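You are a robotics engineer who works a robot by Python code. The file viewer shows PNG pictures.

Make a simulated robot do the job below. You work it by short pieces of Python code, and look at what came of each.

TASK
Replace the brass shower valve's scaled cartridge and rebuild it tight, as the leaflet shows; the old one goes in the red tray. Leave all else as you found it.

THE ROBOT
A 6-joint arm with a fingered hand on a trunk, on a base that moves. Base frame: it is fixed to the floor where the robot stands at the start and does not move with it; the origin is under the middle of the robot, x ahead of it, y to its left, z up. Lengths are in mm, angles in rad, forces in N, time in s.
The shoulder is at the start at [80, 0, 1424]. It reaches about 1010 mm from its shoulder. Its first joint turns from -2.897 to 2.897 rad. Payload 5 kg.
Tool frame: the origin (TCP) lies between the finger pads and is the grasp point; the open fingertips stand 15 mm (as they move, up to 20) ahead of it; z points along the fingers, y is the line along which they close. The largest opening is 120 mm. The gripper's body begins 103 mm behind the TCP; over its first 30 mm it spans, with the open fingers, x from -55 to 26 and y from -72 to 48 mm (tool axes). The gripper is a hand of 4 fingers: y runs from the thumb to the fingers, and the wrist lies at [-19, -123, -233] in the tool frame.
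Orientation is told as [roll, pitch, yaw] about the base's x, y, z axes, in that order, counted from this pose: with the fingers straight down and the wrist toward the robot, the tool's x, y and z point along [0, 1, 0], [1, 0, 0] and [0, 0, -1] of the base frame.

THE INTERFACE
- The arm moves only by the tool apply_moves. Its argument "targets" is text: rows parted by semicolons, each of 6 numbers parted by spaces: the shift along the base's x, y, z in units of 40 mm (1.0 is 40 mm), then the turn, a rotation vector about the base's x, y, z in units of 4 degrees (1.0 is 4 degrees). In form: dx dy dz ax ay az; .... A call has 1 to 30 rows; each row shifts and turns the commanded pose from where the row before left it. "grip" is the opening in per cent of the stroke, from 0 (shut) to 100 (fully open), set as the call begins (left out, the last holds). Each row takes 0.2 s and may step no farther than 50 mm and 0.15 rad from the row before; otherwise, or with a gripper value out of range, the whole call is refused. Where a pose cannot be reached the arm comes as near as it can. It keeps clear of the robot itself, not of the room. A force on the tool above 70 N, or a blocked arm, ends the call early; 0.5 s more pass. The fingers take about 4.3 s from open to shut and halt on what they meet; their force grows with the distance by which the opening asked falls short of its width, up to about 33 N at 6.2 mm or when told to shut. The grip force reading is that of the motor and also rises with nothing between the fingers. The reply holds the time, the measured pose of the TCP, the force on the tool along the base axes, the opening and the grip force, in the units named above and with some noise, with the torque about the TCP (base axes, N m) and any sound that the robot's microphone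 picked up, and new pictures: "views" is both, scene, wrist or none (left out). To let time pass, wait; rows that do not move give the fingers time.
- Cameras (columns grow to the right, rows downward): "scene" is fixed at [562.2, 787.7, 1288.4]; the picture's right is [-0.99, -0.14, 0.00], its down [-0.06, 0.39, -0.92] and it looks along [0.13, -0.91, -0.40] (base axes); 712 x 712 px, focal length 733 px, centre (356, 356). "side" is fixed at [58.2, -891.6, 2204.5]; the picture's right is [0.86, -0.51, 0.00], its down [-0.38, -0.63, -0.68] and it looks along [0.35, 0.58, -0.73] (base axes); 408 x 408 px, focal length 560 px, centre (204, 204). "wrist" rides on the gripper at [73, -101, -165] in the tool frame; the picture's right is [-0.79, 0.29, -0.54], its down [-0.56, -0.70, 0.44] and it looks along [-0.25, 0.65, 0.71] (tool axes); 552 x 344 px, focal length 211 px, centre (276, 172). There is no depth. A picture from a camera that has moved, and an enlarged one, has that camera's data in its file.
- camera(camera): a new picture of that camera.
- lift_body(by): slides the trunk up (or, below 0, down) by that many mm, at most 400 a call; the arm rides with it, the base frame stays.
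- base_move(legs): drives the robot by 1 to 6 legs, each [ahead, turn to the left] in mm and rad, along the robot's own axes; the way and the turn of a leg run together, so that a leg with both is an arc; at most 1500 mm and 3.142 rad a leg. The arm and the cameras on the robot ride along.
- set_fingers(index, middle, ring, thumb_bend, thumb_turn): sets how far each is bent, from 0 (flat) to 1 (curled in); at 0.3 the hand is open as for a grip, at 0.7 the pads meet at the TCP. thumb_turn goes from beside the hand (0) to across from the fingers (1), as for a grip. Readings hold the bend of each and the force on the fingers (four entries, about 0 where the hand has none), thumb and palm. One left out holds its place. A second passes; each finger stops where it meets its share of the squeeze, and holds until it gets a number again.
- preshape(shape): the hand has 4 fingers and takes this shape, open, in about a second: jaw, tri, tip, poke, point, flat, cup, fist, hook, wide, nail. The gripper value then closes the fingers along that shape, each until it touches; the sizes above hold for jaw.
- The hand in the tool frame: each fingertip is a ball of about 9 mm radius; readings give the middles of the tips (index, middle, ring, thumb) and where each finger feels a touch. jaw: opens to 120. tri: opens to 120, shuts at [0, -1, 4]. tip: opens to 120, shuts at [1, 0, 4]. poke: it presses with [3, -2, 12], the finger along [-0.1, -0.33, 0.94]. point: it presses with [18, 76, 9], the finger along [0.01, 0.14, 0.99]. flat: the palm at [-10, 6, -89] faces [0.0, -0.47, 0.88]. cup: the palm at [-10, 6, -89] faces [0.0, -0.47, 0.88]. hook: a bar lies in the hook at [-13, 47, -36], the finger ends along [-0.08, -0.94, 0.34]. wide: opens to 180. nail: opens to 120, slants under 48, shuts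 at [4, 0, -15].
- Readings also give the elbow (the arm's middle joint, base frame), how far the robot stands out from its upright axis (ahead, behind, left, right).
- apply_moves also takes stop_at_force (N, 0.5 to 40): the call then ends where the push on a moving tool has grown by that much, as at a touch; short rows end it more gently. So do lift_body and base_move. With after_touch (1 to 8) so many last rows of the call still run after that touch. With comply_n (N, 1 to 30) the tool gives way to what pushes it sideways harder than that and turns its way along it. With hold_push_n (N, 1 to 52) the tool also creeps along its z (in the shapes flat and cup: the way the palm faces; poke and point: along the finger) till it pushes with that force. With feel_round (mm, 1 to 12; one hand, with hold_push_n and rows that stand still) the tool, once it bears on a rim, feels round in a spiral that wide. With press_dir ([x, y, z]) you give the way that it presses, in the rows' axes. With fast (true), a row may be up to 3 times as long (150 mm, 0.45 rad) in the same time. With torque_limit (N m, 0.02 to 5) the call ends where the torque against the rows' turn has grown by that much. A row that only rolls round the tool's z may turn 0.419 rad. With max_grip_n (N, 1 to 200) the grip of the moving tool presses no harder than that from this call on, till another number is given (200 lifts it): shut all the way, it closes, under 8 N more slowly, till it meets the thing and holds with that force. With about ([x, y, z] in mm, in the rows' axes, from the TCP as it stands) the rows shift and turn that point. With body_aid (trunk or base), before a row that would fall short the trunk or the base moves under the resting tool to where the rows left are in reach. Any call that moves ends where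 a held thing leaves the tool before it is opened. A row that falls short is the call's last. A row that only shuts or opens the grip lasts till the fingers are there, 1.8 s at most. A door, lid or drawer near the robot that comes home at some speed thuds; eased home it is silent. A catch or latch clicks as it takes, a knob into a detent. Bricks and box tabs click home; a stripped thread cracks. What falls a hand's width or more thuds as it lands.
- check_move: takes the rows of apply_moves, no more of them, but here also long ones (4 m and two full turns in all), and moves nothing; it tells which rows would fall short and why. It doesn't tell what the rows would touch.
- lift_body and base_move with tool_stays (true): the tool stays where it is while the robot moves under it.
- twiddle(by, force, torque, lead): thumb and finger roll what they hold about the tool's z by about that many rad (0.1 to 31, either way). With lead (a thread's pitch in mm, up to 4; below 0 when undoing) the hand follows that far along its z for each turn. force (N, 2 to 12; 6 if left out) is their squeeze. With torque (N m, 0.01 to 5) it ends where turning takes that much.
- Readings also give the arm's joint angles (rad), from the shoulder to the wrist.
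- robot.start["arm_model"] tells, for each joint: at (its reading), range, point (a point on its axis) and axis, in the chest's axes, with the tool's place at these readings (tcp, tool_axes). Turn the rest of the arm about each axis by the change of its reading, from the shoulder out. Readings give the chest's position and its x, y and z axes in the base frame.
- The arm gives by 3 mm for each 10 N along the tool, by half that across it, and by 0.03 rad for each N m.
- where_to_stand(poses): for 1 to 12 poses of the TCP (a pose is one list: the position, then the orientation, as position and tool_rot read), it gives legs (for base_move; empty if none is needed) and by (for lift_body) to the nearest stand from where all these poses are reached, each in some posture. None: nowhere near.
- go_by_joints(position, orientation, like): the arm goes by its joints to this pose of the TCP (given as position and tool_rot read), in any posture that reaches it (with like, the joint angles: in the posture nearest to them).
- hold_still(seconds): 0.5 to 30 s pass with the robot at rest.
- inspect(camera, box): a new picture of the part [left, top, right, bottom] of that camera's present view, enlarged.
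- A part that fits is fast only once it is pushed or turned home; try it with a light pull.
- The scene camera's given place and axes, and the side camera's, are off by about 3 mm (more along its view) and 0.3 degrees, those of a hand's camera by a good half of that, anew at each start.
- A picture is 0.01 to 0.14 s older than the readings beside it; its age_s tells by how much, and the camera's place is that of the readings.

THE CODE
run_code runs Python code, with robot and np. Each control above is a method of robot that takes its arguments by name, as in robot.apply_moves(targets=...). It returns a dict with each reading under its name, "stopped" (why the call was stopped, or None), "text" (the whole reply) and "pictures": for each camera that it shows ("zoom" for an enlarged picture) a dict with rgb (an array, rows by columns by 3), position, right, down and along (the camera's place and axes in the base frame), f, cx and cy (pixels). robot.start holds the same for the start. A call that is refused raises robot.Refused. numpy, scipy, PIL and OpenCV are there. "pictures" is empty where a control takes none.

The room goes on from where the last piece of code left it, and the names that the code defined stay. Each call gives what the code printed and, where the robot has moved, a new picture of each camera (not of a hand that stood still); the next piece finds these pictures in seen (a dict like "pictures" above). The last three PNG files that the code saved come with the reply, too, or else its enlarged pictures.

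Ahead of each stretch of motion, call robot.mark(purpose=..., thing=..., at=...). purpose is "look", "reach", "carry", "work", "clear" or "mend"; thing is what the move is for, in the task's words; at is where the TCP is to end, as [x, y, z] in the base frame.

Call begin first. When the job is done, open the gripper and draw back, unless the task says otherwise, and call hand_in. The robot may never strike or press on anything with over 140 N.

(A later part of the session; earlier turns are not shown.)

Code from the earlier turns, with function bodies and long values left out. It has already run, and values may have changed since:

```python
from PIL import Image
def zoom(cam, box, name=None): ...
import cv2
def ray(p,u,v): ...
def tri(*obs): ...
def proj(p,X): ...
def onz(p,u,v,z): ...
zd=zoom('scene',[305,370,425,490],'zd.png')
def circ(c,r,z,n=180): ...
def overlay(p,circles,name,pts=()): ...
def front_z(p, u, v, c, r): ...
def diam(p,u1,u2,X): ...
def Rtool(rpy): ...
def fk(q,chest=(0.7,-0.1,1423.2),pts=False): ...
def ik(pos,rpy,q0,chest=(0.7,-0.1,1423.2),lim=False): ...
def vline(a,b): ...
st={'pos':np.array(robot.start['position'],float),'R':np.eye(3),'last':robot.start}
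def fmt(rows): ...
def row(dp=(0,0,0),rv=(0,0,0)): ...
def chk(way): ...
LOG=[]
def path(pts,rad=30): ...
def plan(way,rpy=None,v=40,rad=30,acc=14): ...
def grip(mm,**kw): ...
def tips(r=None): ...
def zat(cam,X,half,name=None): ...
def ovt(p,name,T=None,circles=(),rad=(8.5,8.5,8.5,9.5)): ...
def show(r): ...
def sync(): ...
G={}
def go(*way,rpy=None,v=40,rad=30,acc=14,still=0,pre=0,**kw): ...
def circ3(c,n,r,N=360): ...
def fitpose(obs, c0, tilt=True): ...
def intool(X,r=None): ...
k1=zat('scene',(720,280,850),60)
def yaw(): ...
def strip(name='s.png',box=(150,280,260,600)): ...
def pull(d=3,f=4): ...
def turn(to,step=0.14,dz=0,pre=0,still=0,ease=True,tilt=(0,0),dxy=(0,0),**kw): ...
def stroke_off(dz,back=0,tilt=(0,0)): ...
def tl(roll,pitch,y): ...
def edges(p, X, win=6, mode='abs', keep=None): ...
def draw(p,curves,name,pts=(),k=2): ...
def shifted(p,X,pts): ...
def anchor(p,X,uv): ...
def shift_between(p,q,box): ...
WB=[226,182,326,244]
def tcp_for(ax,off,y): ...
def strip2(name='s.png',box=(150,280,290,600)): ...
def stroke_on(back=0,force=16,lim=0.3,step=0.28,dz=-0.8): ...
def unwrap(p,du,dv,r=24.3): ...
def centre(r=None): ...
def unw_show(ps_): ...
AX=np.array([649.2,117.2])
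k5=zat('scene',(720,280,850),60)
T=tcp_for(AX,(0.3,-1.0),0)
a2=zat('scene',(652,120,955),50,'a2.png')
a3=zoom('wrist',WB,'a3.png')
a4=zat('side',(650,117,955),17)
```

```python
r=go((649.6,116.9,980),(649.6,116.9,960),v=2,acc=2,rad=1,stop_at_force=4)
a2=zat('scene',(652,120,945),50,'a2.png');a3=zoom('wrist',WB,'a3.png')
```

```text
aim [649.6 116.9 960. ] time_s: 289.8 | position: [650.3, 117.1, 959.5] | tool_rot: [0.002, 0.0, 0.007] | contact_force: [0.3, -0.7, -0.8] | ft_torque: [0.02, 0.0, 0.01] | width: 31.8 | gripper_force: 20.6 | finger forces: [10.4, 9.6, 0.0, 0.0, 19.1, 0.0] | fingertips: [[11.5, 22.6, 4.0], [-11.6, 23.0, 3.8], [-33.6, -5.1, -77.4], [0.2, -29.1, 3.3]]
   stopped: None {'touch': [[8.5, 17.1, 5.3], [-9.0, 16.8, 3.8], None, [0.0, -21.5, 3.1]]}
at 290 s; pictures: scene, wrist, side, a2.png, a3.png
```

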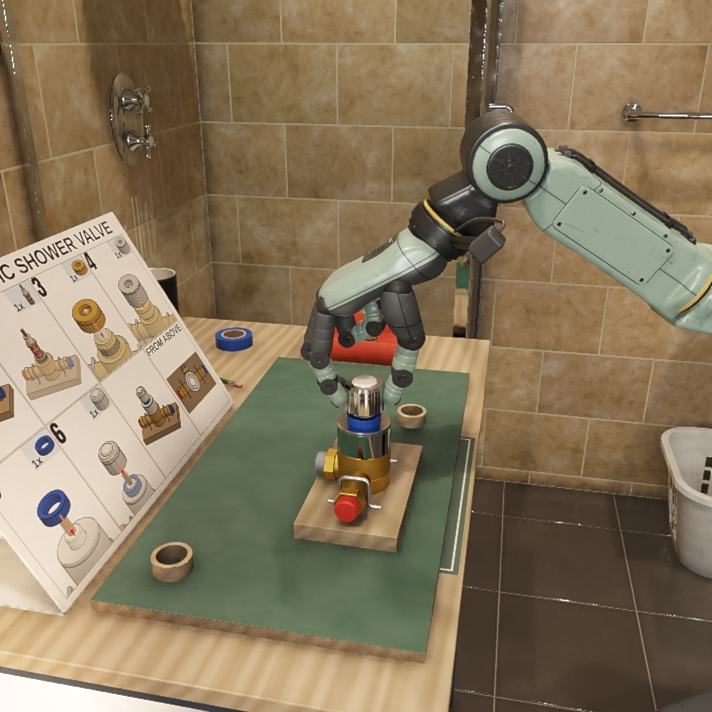

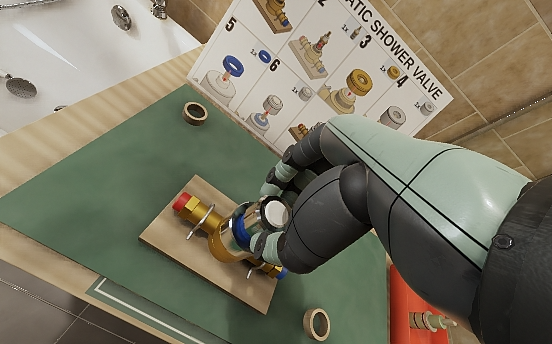

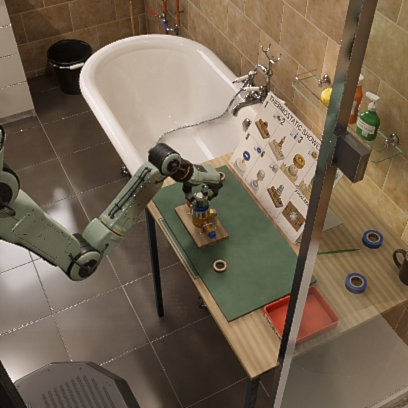

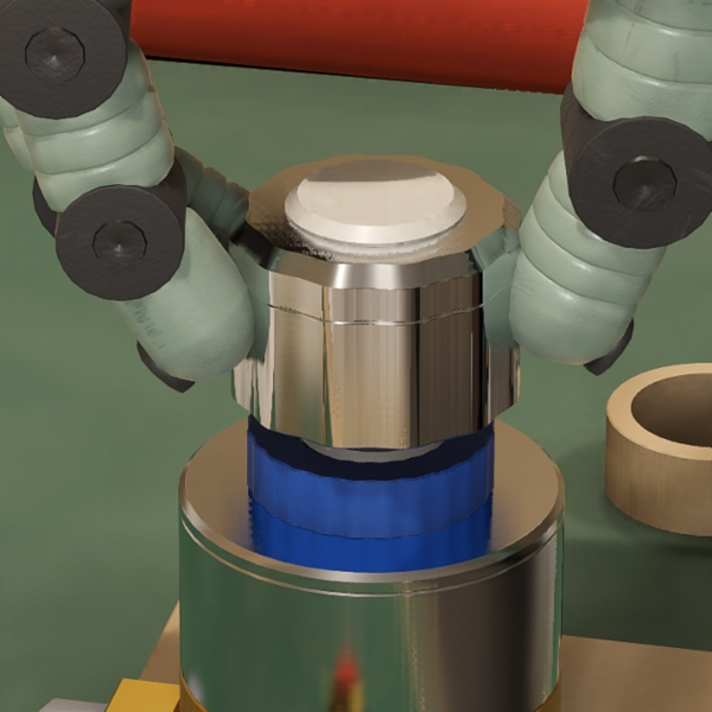

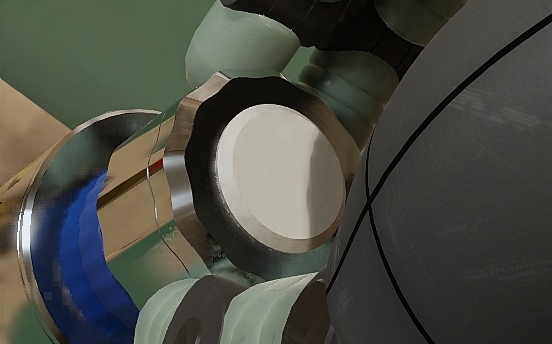

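```python
robot.mark(purpose='work',thing='knob',at=[650,117,953.5])
r=go((649.9,116.9,947.5),v=1.6,acc=1.6,stop_at_force=18)
kp=zat('scene',(652,120,945),50,'a2.png')
```

```text
aim [649.9 116.9 947.5] time_s: 291.6 | position: [650.2, 117.8, 952.6] | tool_rot: [0.001, -0.006, 0.003] | contact_force: [0.7, -1.3, 10.6] | ft_torque: [-0.01, 0.0, -0.02] | width: 31.9 | gripper_force: 19.7 | finger forces: [11.1, 10.8, 0.1, 0.1, 20.5, 0.1] | fingertips: [[11.5, 22.6, 4.0], [-11.6, 23.0, 3.8], [-33.6, -5.1, -77.4], [0.2, -29.1, 3.3]]
   stopped: None {'touch': [[9.1, 17.2, 5.2], [-8.5, 16.5, 4.1], None, [-0.4, -21.9, 2.6]], 'heard': 'snap'}
at 292 s; pictures: scene, wrist, side, a2.png
```

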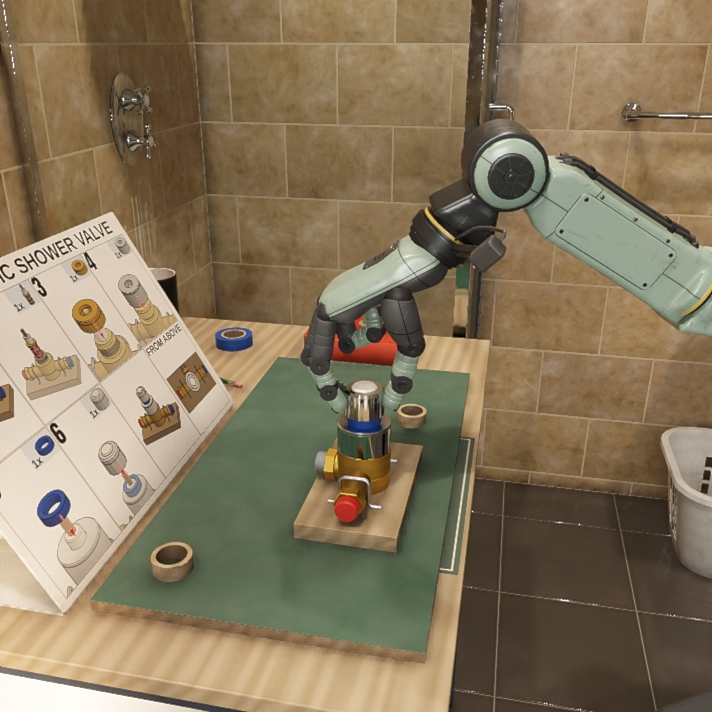

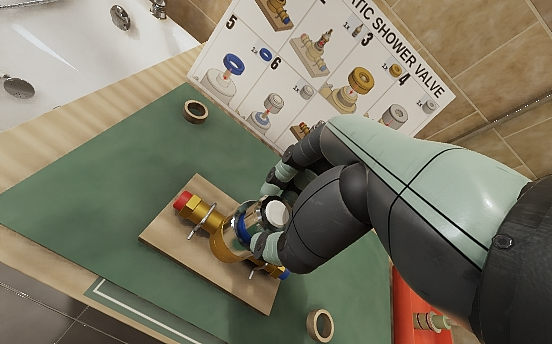

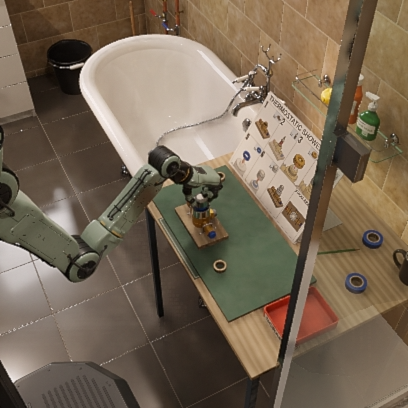

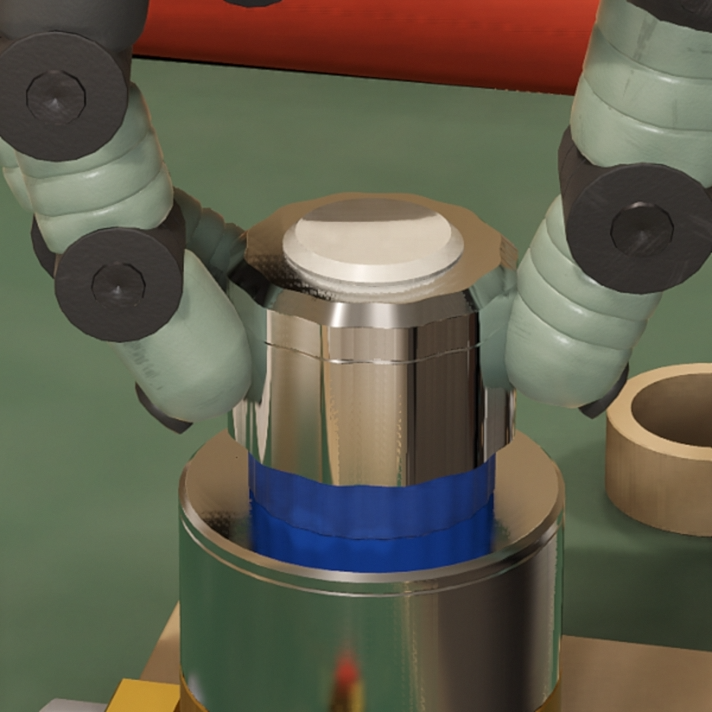

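```python
r=go((650.0,116.8,954.8),v=1.5,acc=1.5,still=2)
a2=zat('scene',(652,120,945),50,'a2.png');print(shift_between(kp,a2,(270,190,480,500)))
```

```text
aim [650.  116.8 954.8] time_s: 293.1 | position: [650.3, 117.3, 954.1] | tool_rot: [-0.002, -0.002, 0.005] | contact_force: [3.3, -2.0, -2.5] | ft_torque: [0.0, -0.12, 0.05] | width: 31.2 | gripper_force: 20.0 | finger forces: [11.1, 9.1, 0.1, 0.0, 17.6, 0.1] | fingertips: [[11.5, 22.6, 4.0], [-11.4, 22.7, 5.0], [-33.6, -5.1, -77.4], [0.2, -29.1, 3.3]]
   stopped: None {'mean force': [2.87, -1.03, -2.22], 'touch': [[8.6, 17.8, 5.0], [-9.3, 17.7, 4.9], None, [-0.3, -21.9, 3.0]]}
(np.int64(0), np.int64(0), 0.98)
at 293 s; pictures: scene, wrist, side, a2.png
```

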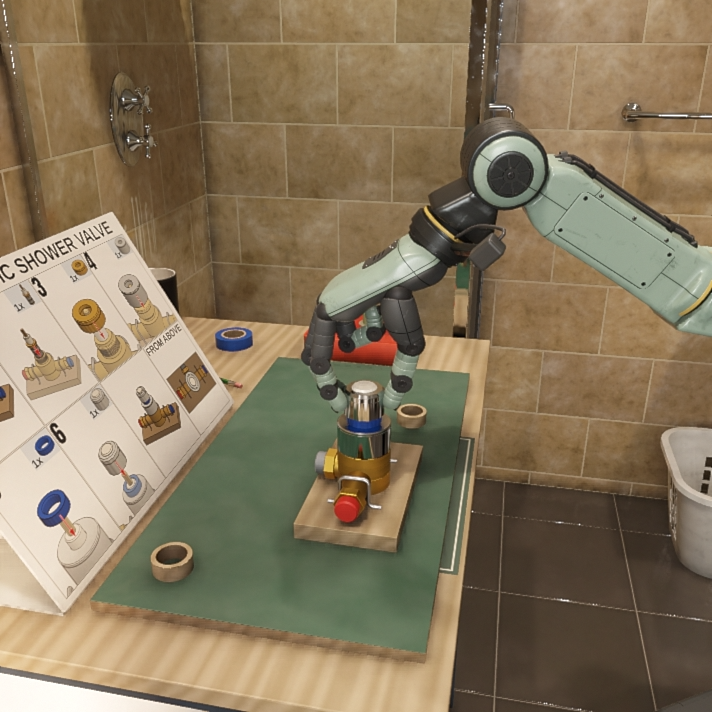

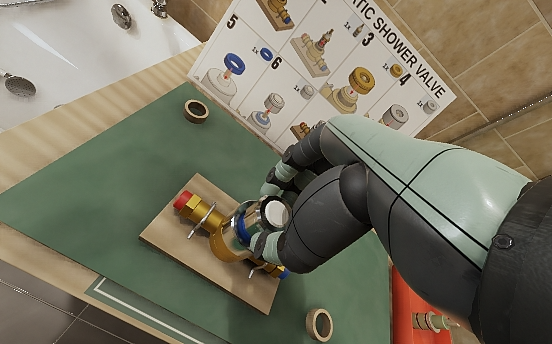

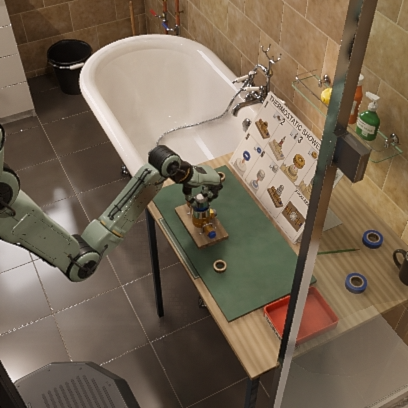

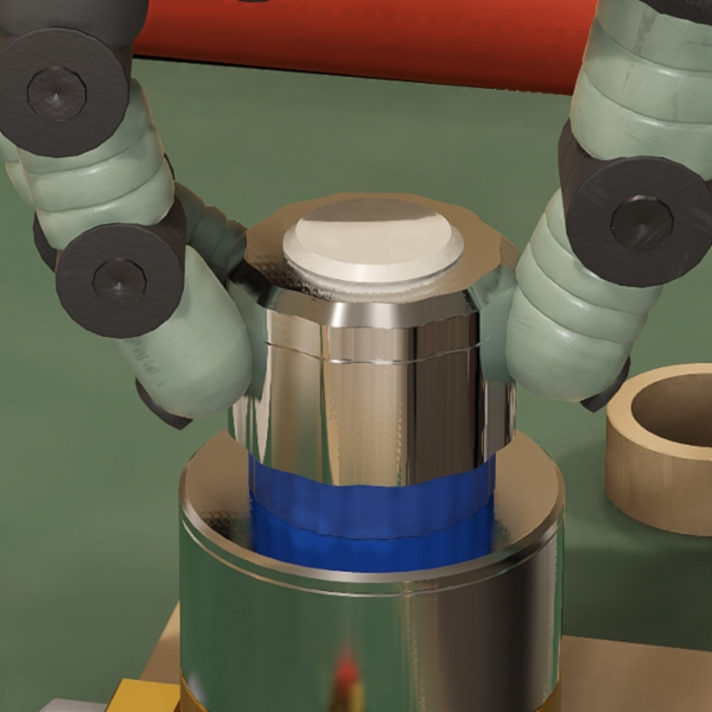

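```python
robot.mark(purpose='clear',thing='knob',at=[560,60,1075])
grip(58)
go((650,116.8,1040),(560,60,1075),grip=100,rad=40,acc=10,v=36)
f1=zoom('scene',[305,370,425,490]);Image.fromarray(np.hstack([zd['rgb'],f1['rgb']])).save('f1.png')
def sb(p,q,box,m=26):
    g=lambda z:cv2.cvtColor(np.ascontiguousarray(z['rgb']),cv2.COLOR_RGB2GRAY).astype(np.float32)
    gr=lambda a:np.hypot(cv2.Sobel(cv2.GaussianBlur(a,(0,0),1),-1,1,0),cv2.Sobel(cv2.GaussianBlur(a,(0,0),1),-1,0,1))**.5
    l,t,r_,b=box;res=cv2.matchTemplate(gr(g(q))[t-m:b+m,l-m:r_+m],gr(g(p))[t:b,l:r_],cv2.TM_CCOEFF_NORMED);j,i=np.unravel_index(res.argmax(),res.shape);return int(i-m),int(j-m)
print('knob',sb(zd,f1,(205,55,465,200)),'sleeve',sb(zd,f1,(170,320,500,420)),'body',sb(zd,f1,(35,470,520,680)))
f2=zoom('scene',[290,270,440,420],'f2.png')
print(centre.__name__,[ (r['time_s'],r['heard']) for r in LOG if r.get('heard')])
```

```text
time_s: 294.8 | position: [648.3, 117.3, 955.4] | tool_rot: [0.0, 0.0, 0.005] | contact_force: [-0.4, 0.0, 0.5] | ft_torque: [0.0, -0.01, -0.01] | width: 59.0 | gripper_force: 0.1 | finger forces: [0.1, 0.0, 0.0, 0.0, 0.0, 0.1] | fingertips: [[10.9, 38.6, 4.2], [-11.1, 38.7, 5.2], [-33.4, -7.7, -65.3], [0.8, -38.8, 2.8]]
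   stopped: None {'mean force': [1.22, -0.29, -0.4]}
aim [ 560.   60. 1075.] time_s: 296.9 | position: [560.2, 60.5, 1074.1] | tool_rot: [0.0, -0.002, 0.005] | contact_force: [-0.8, -0.3, -1.3] | ft_torque: [0.01, -0.03, -0.01] | width: 118.9 | gripper_force: 0.1 | finger forces: [0.0, 0.0, 0.0, 0.0, 0.1, 0.0] | fingertips: [[10.7, 62.8, 5.8], [-10.7, 69.0, 4.9], [-33.3, -7.9, -65.4], [0.1, -70.4, 2.5]]
knob (17, -4) sleeve (17, -4) body (17, -5)
centre [(8.6, 'pop'), (38.8, 'pop'), (134.6, 'pop'), (160.5, 'snap'), (256.8, 'snap'), (291.6, 'snap')]
at 297 s; pictures: scene, wrist, side, f1.png, f2.png
```

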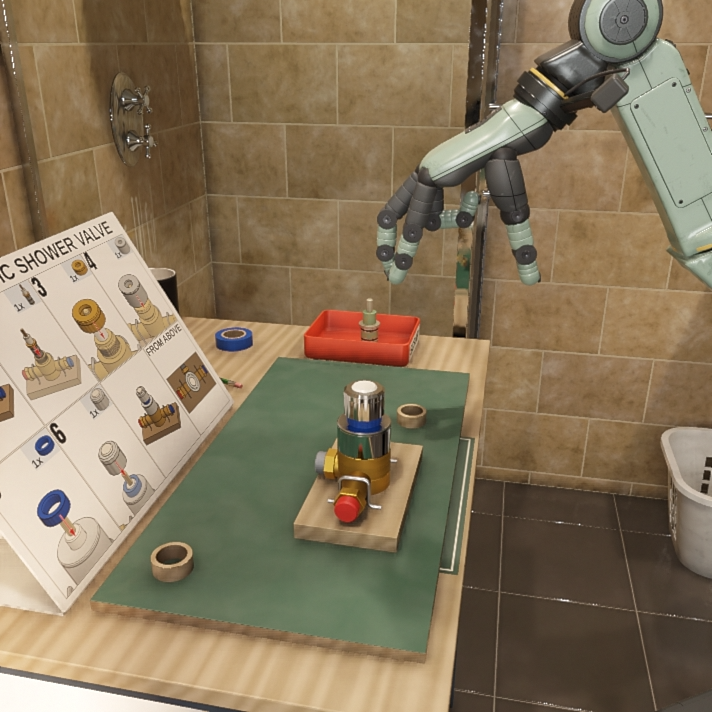

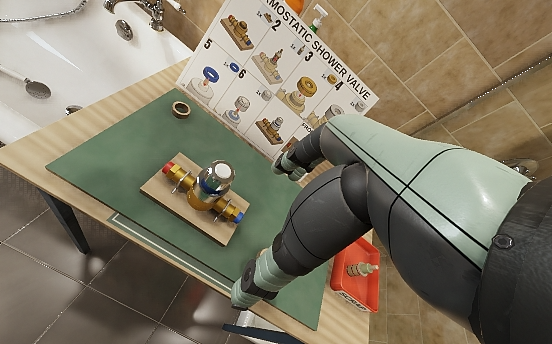

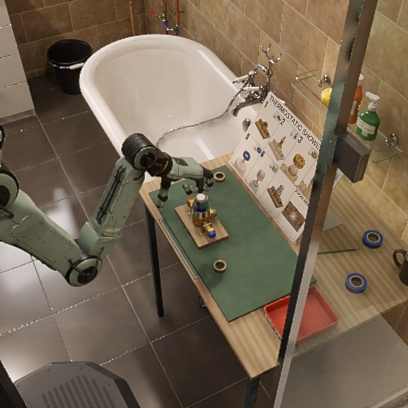

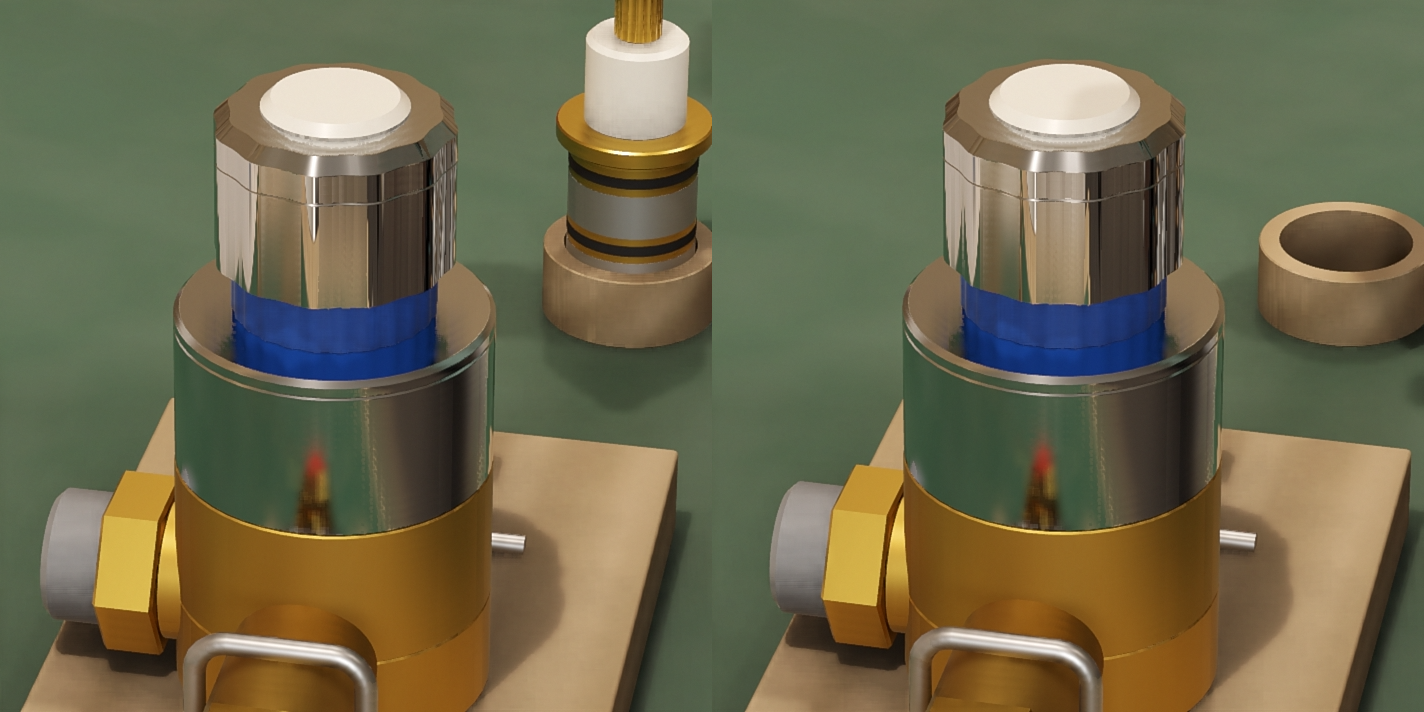

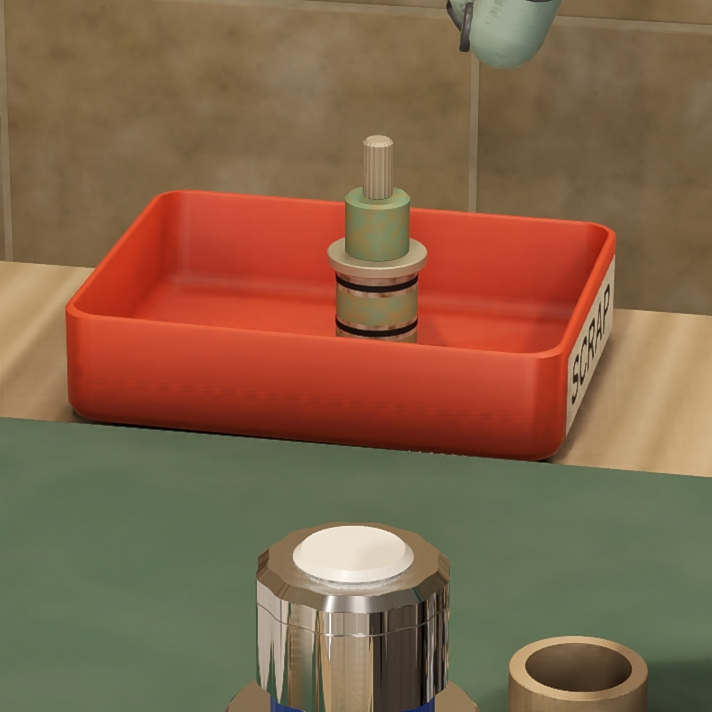

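Request:
hand_in()

```text
Handed in.
```

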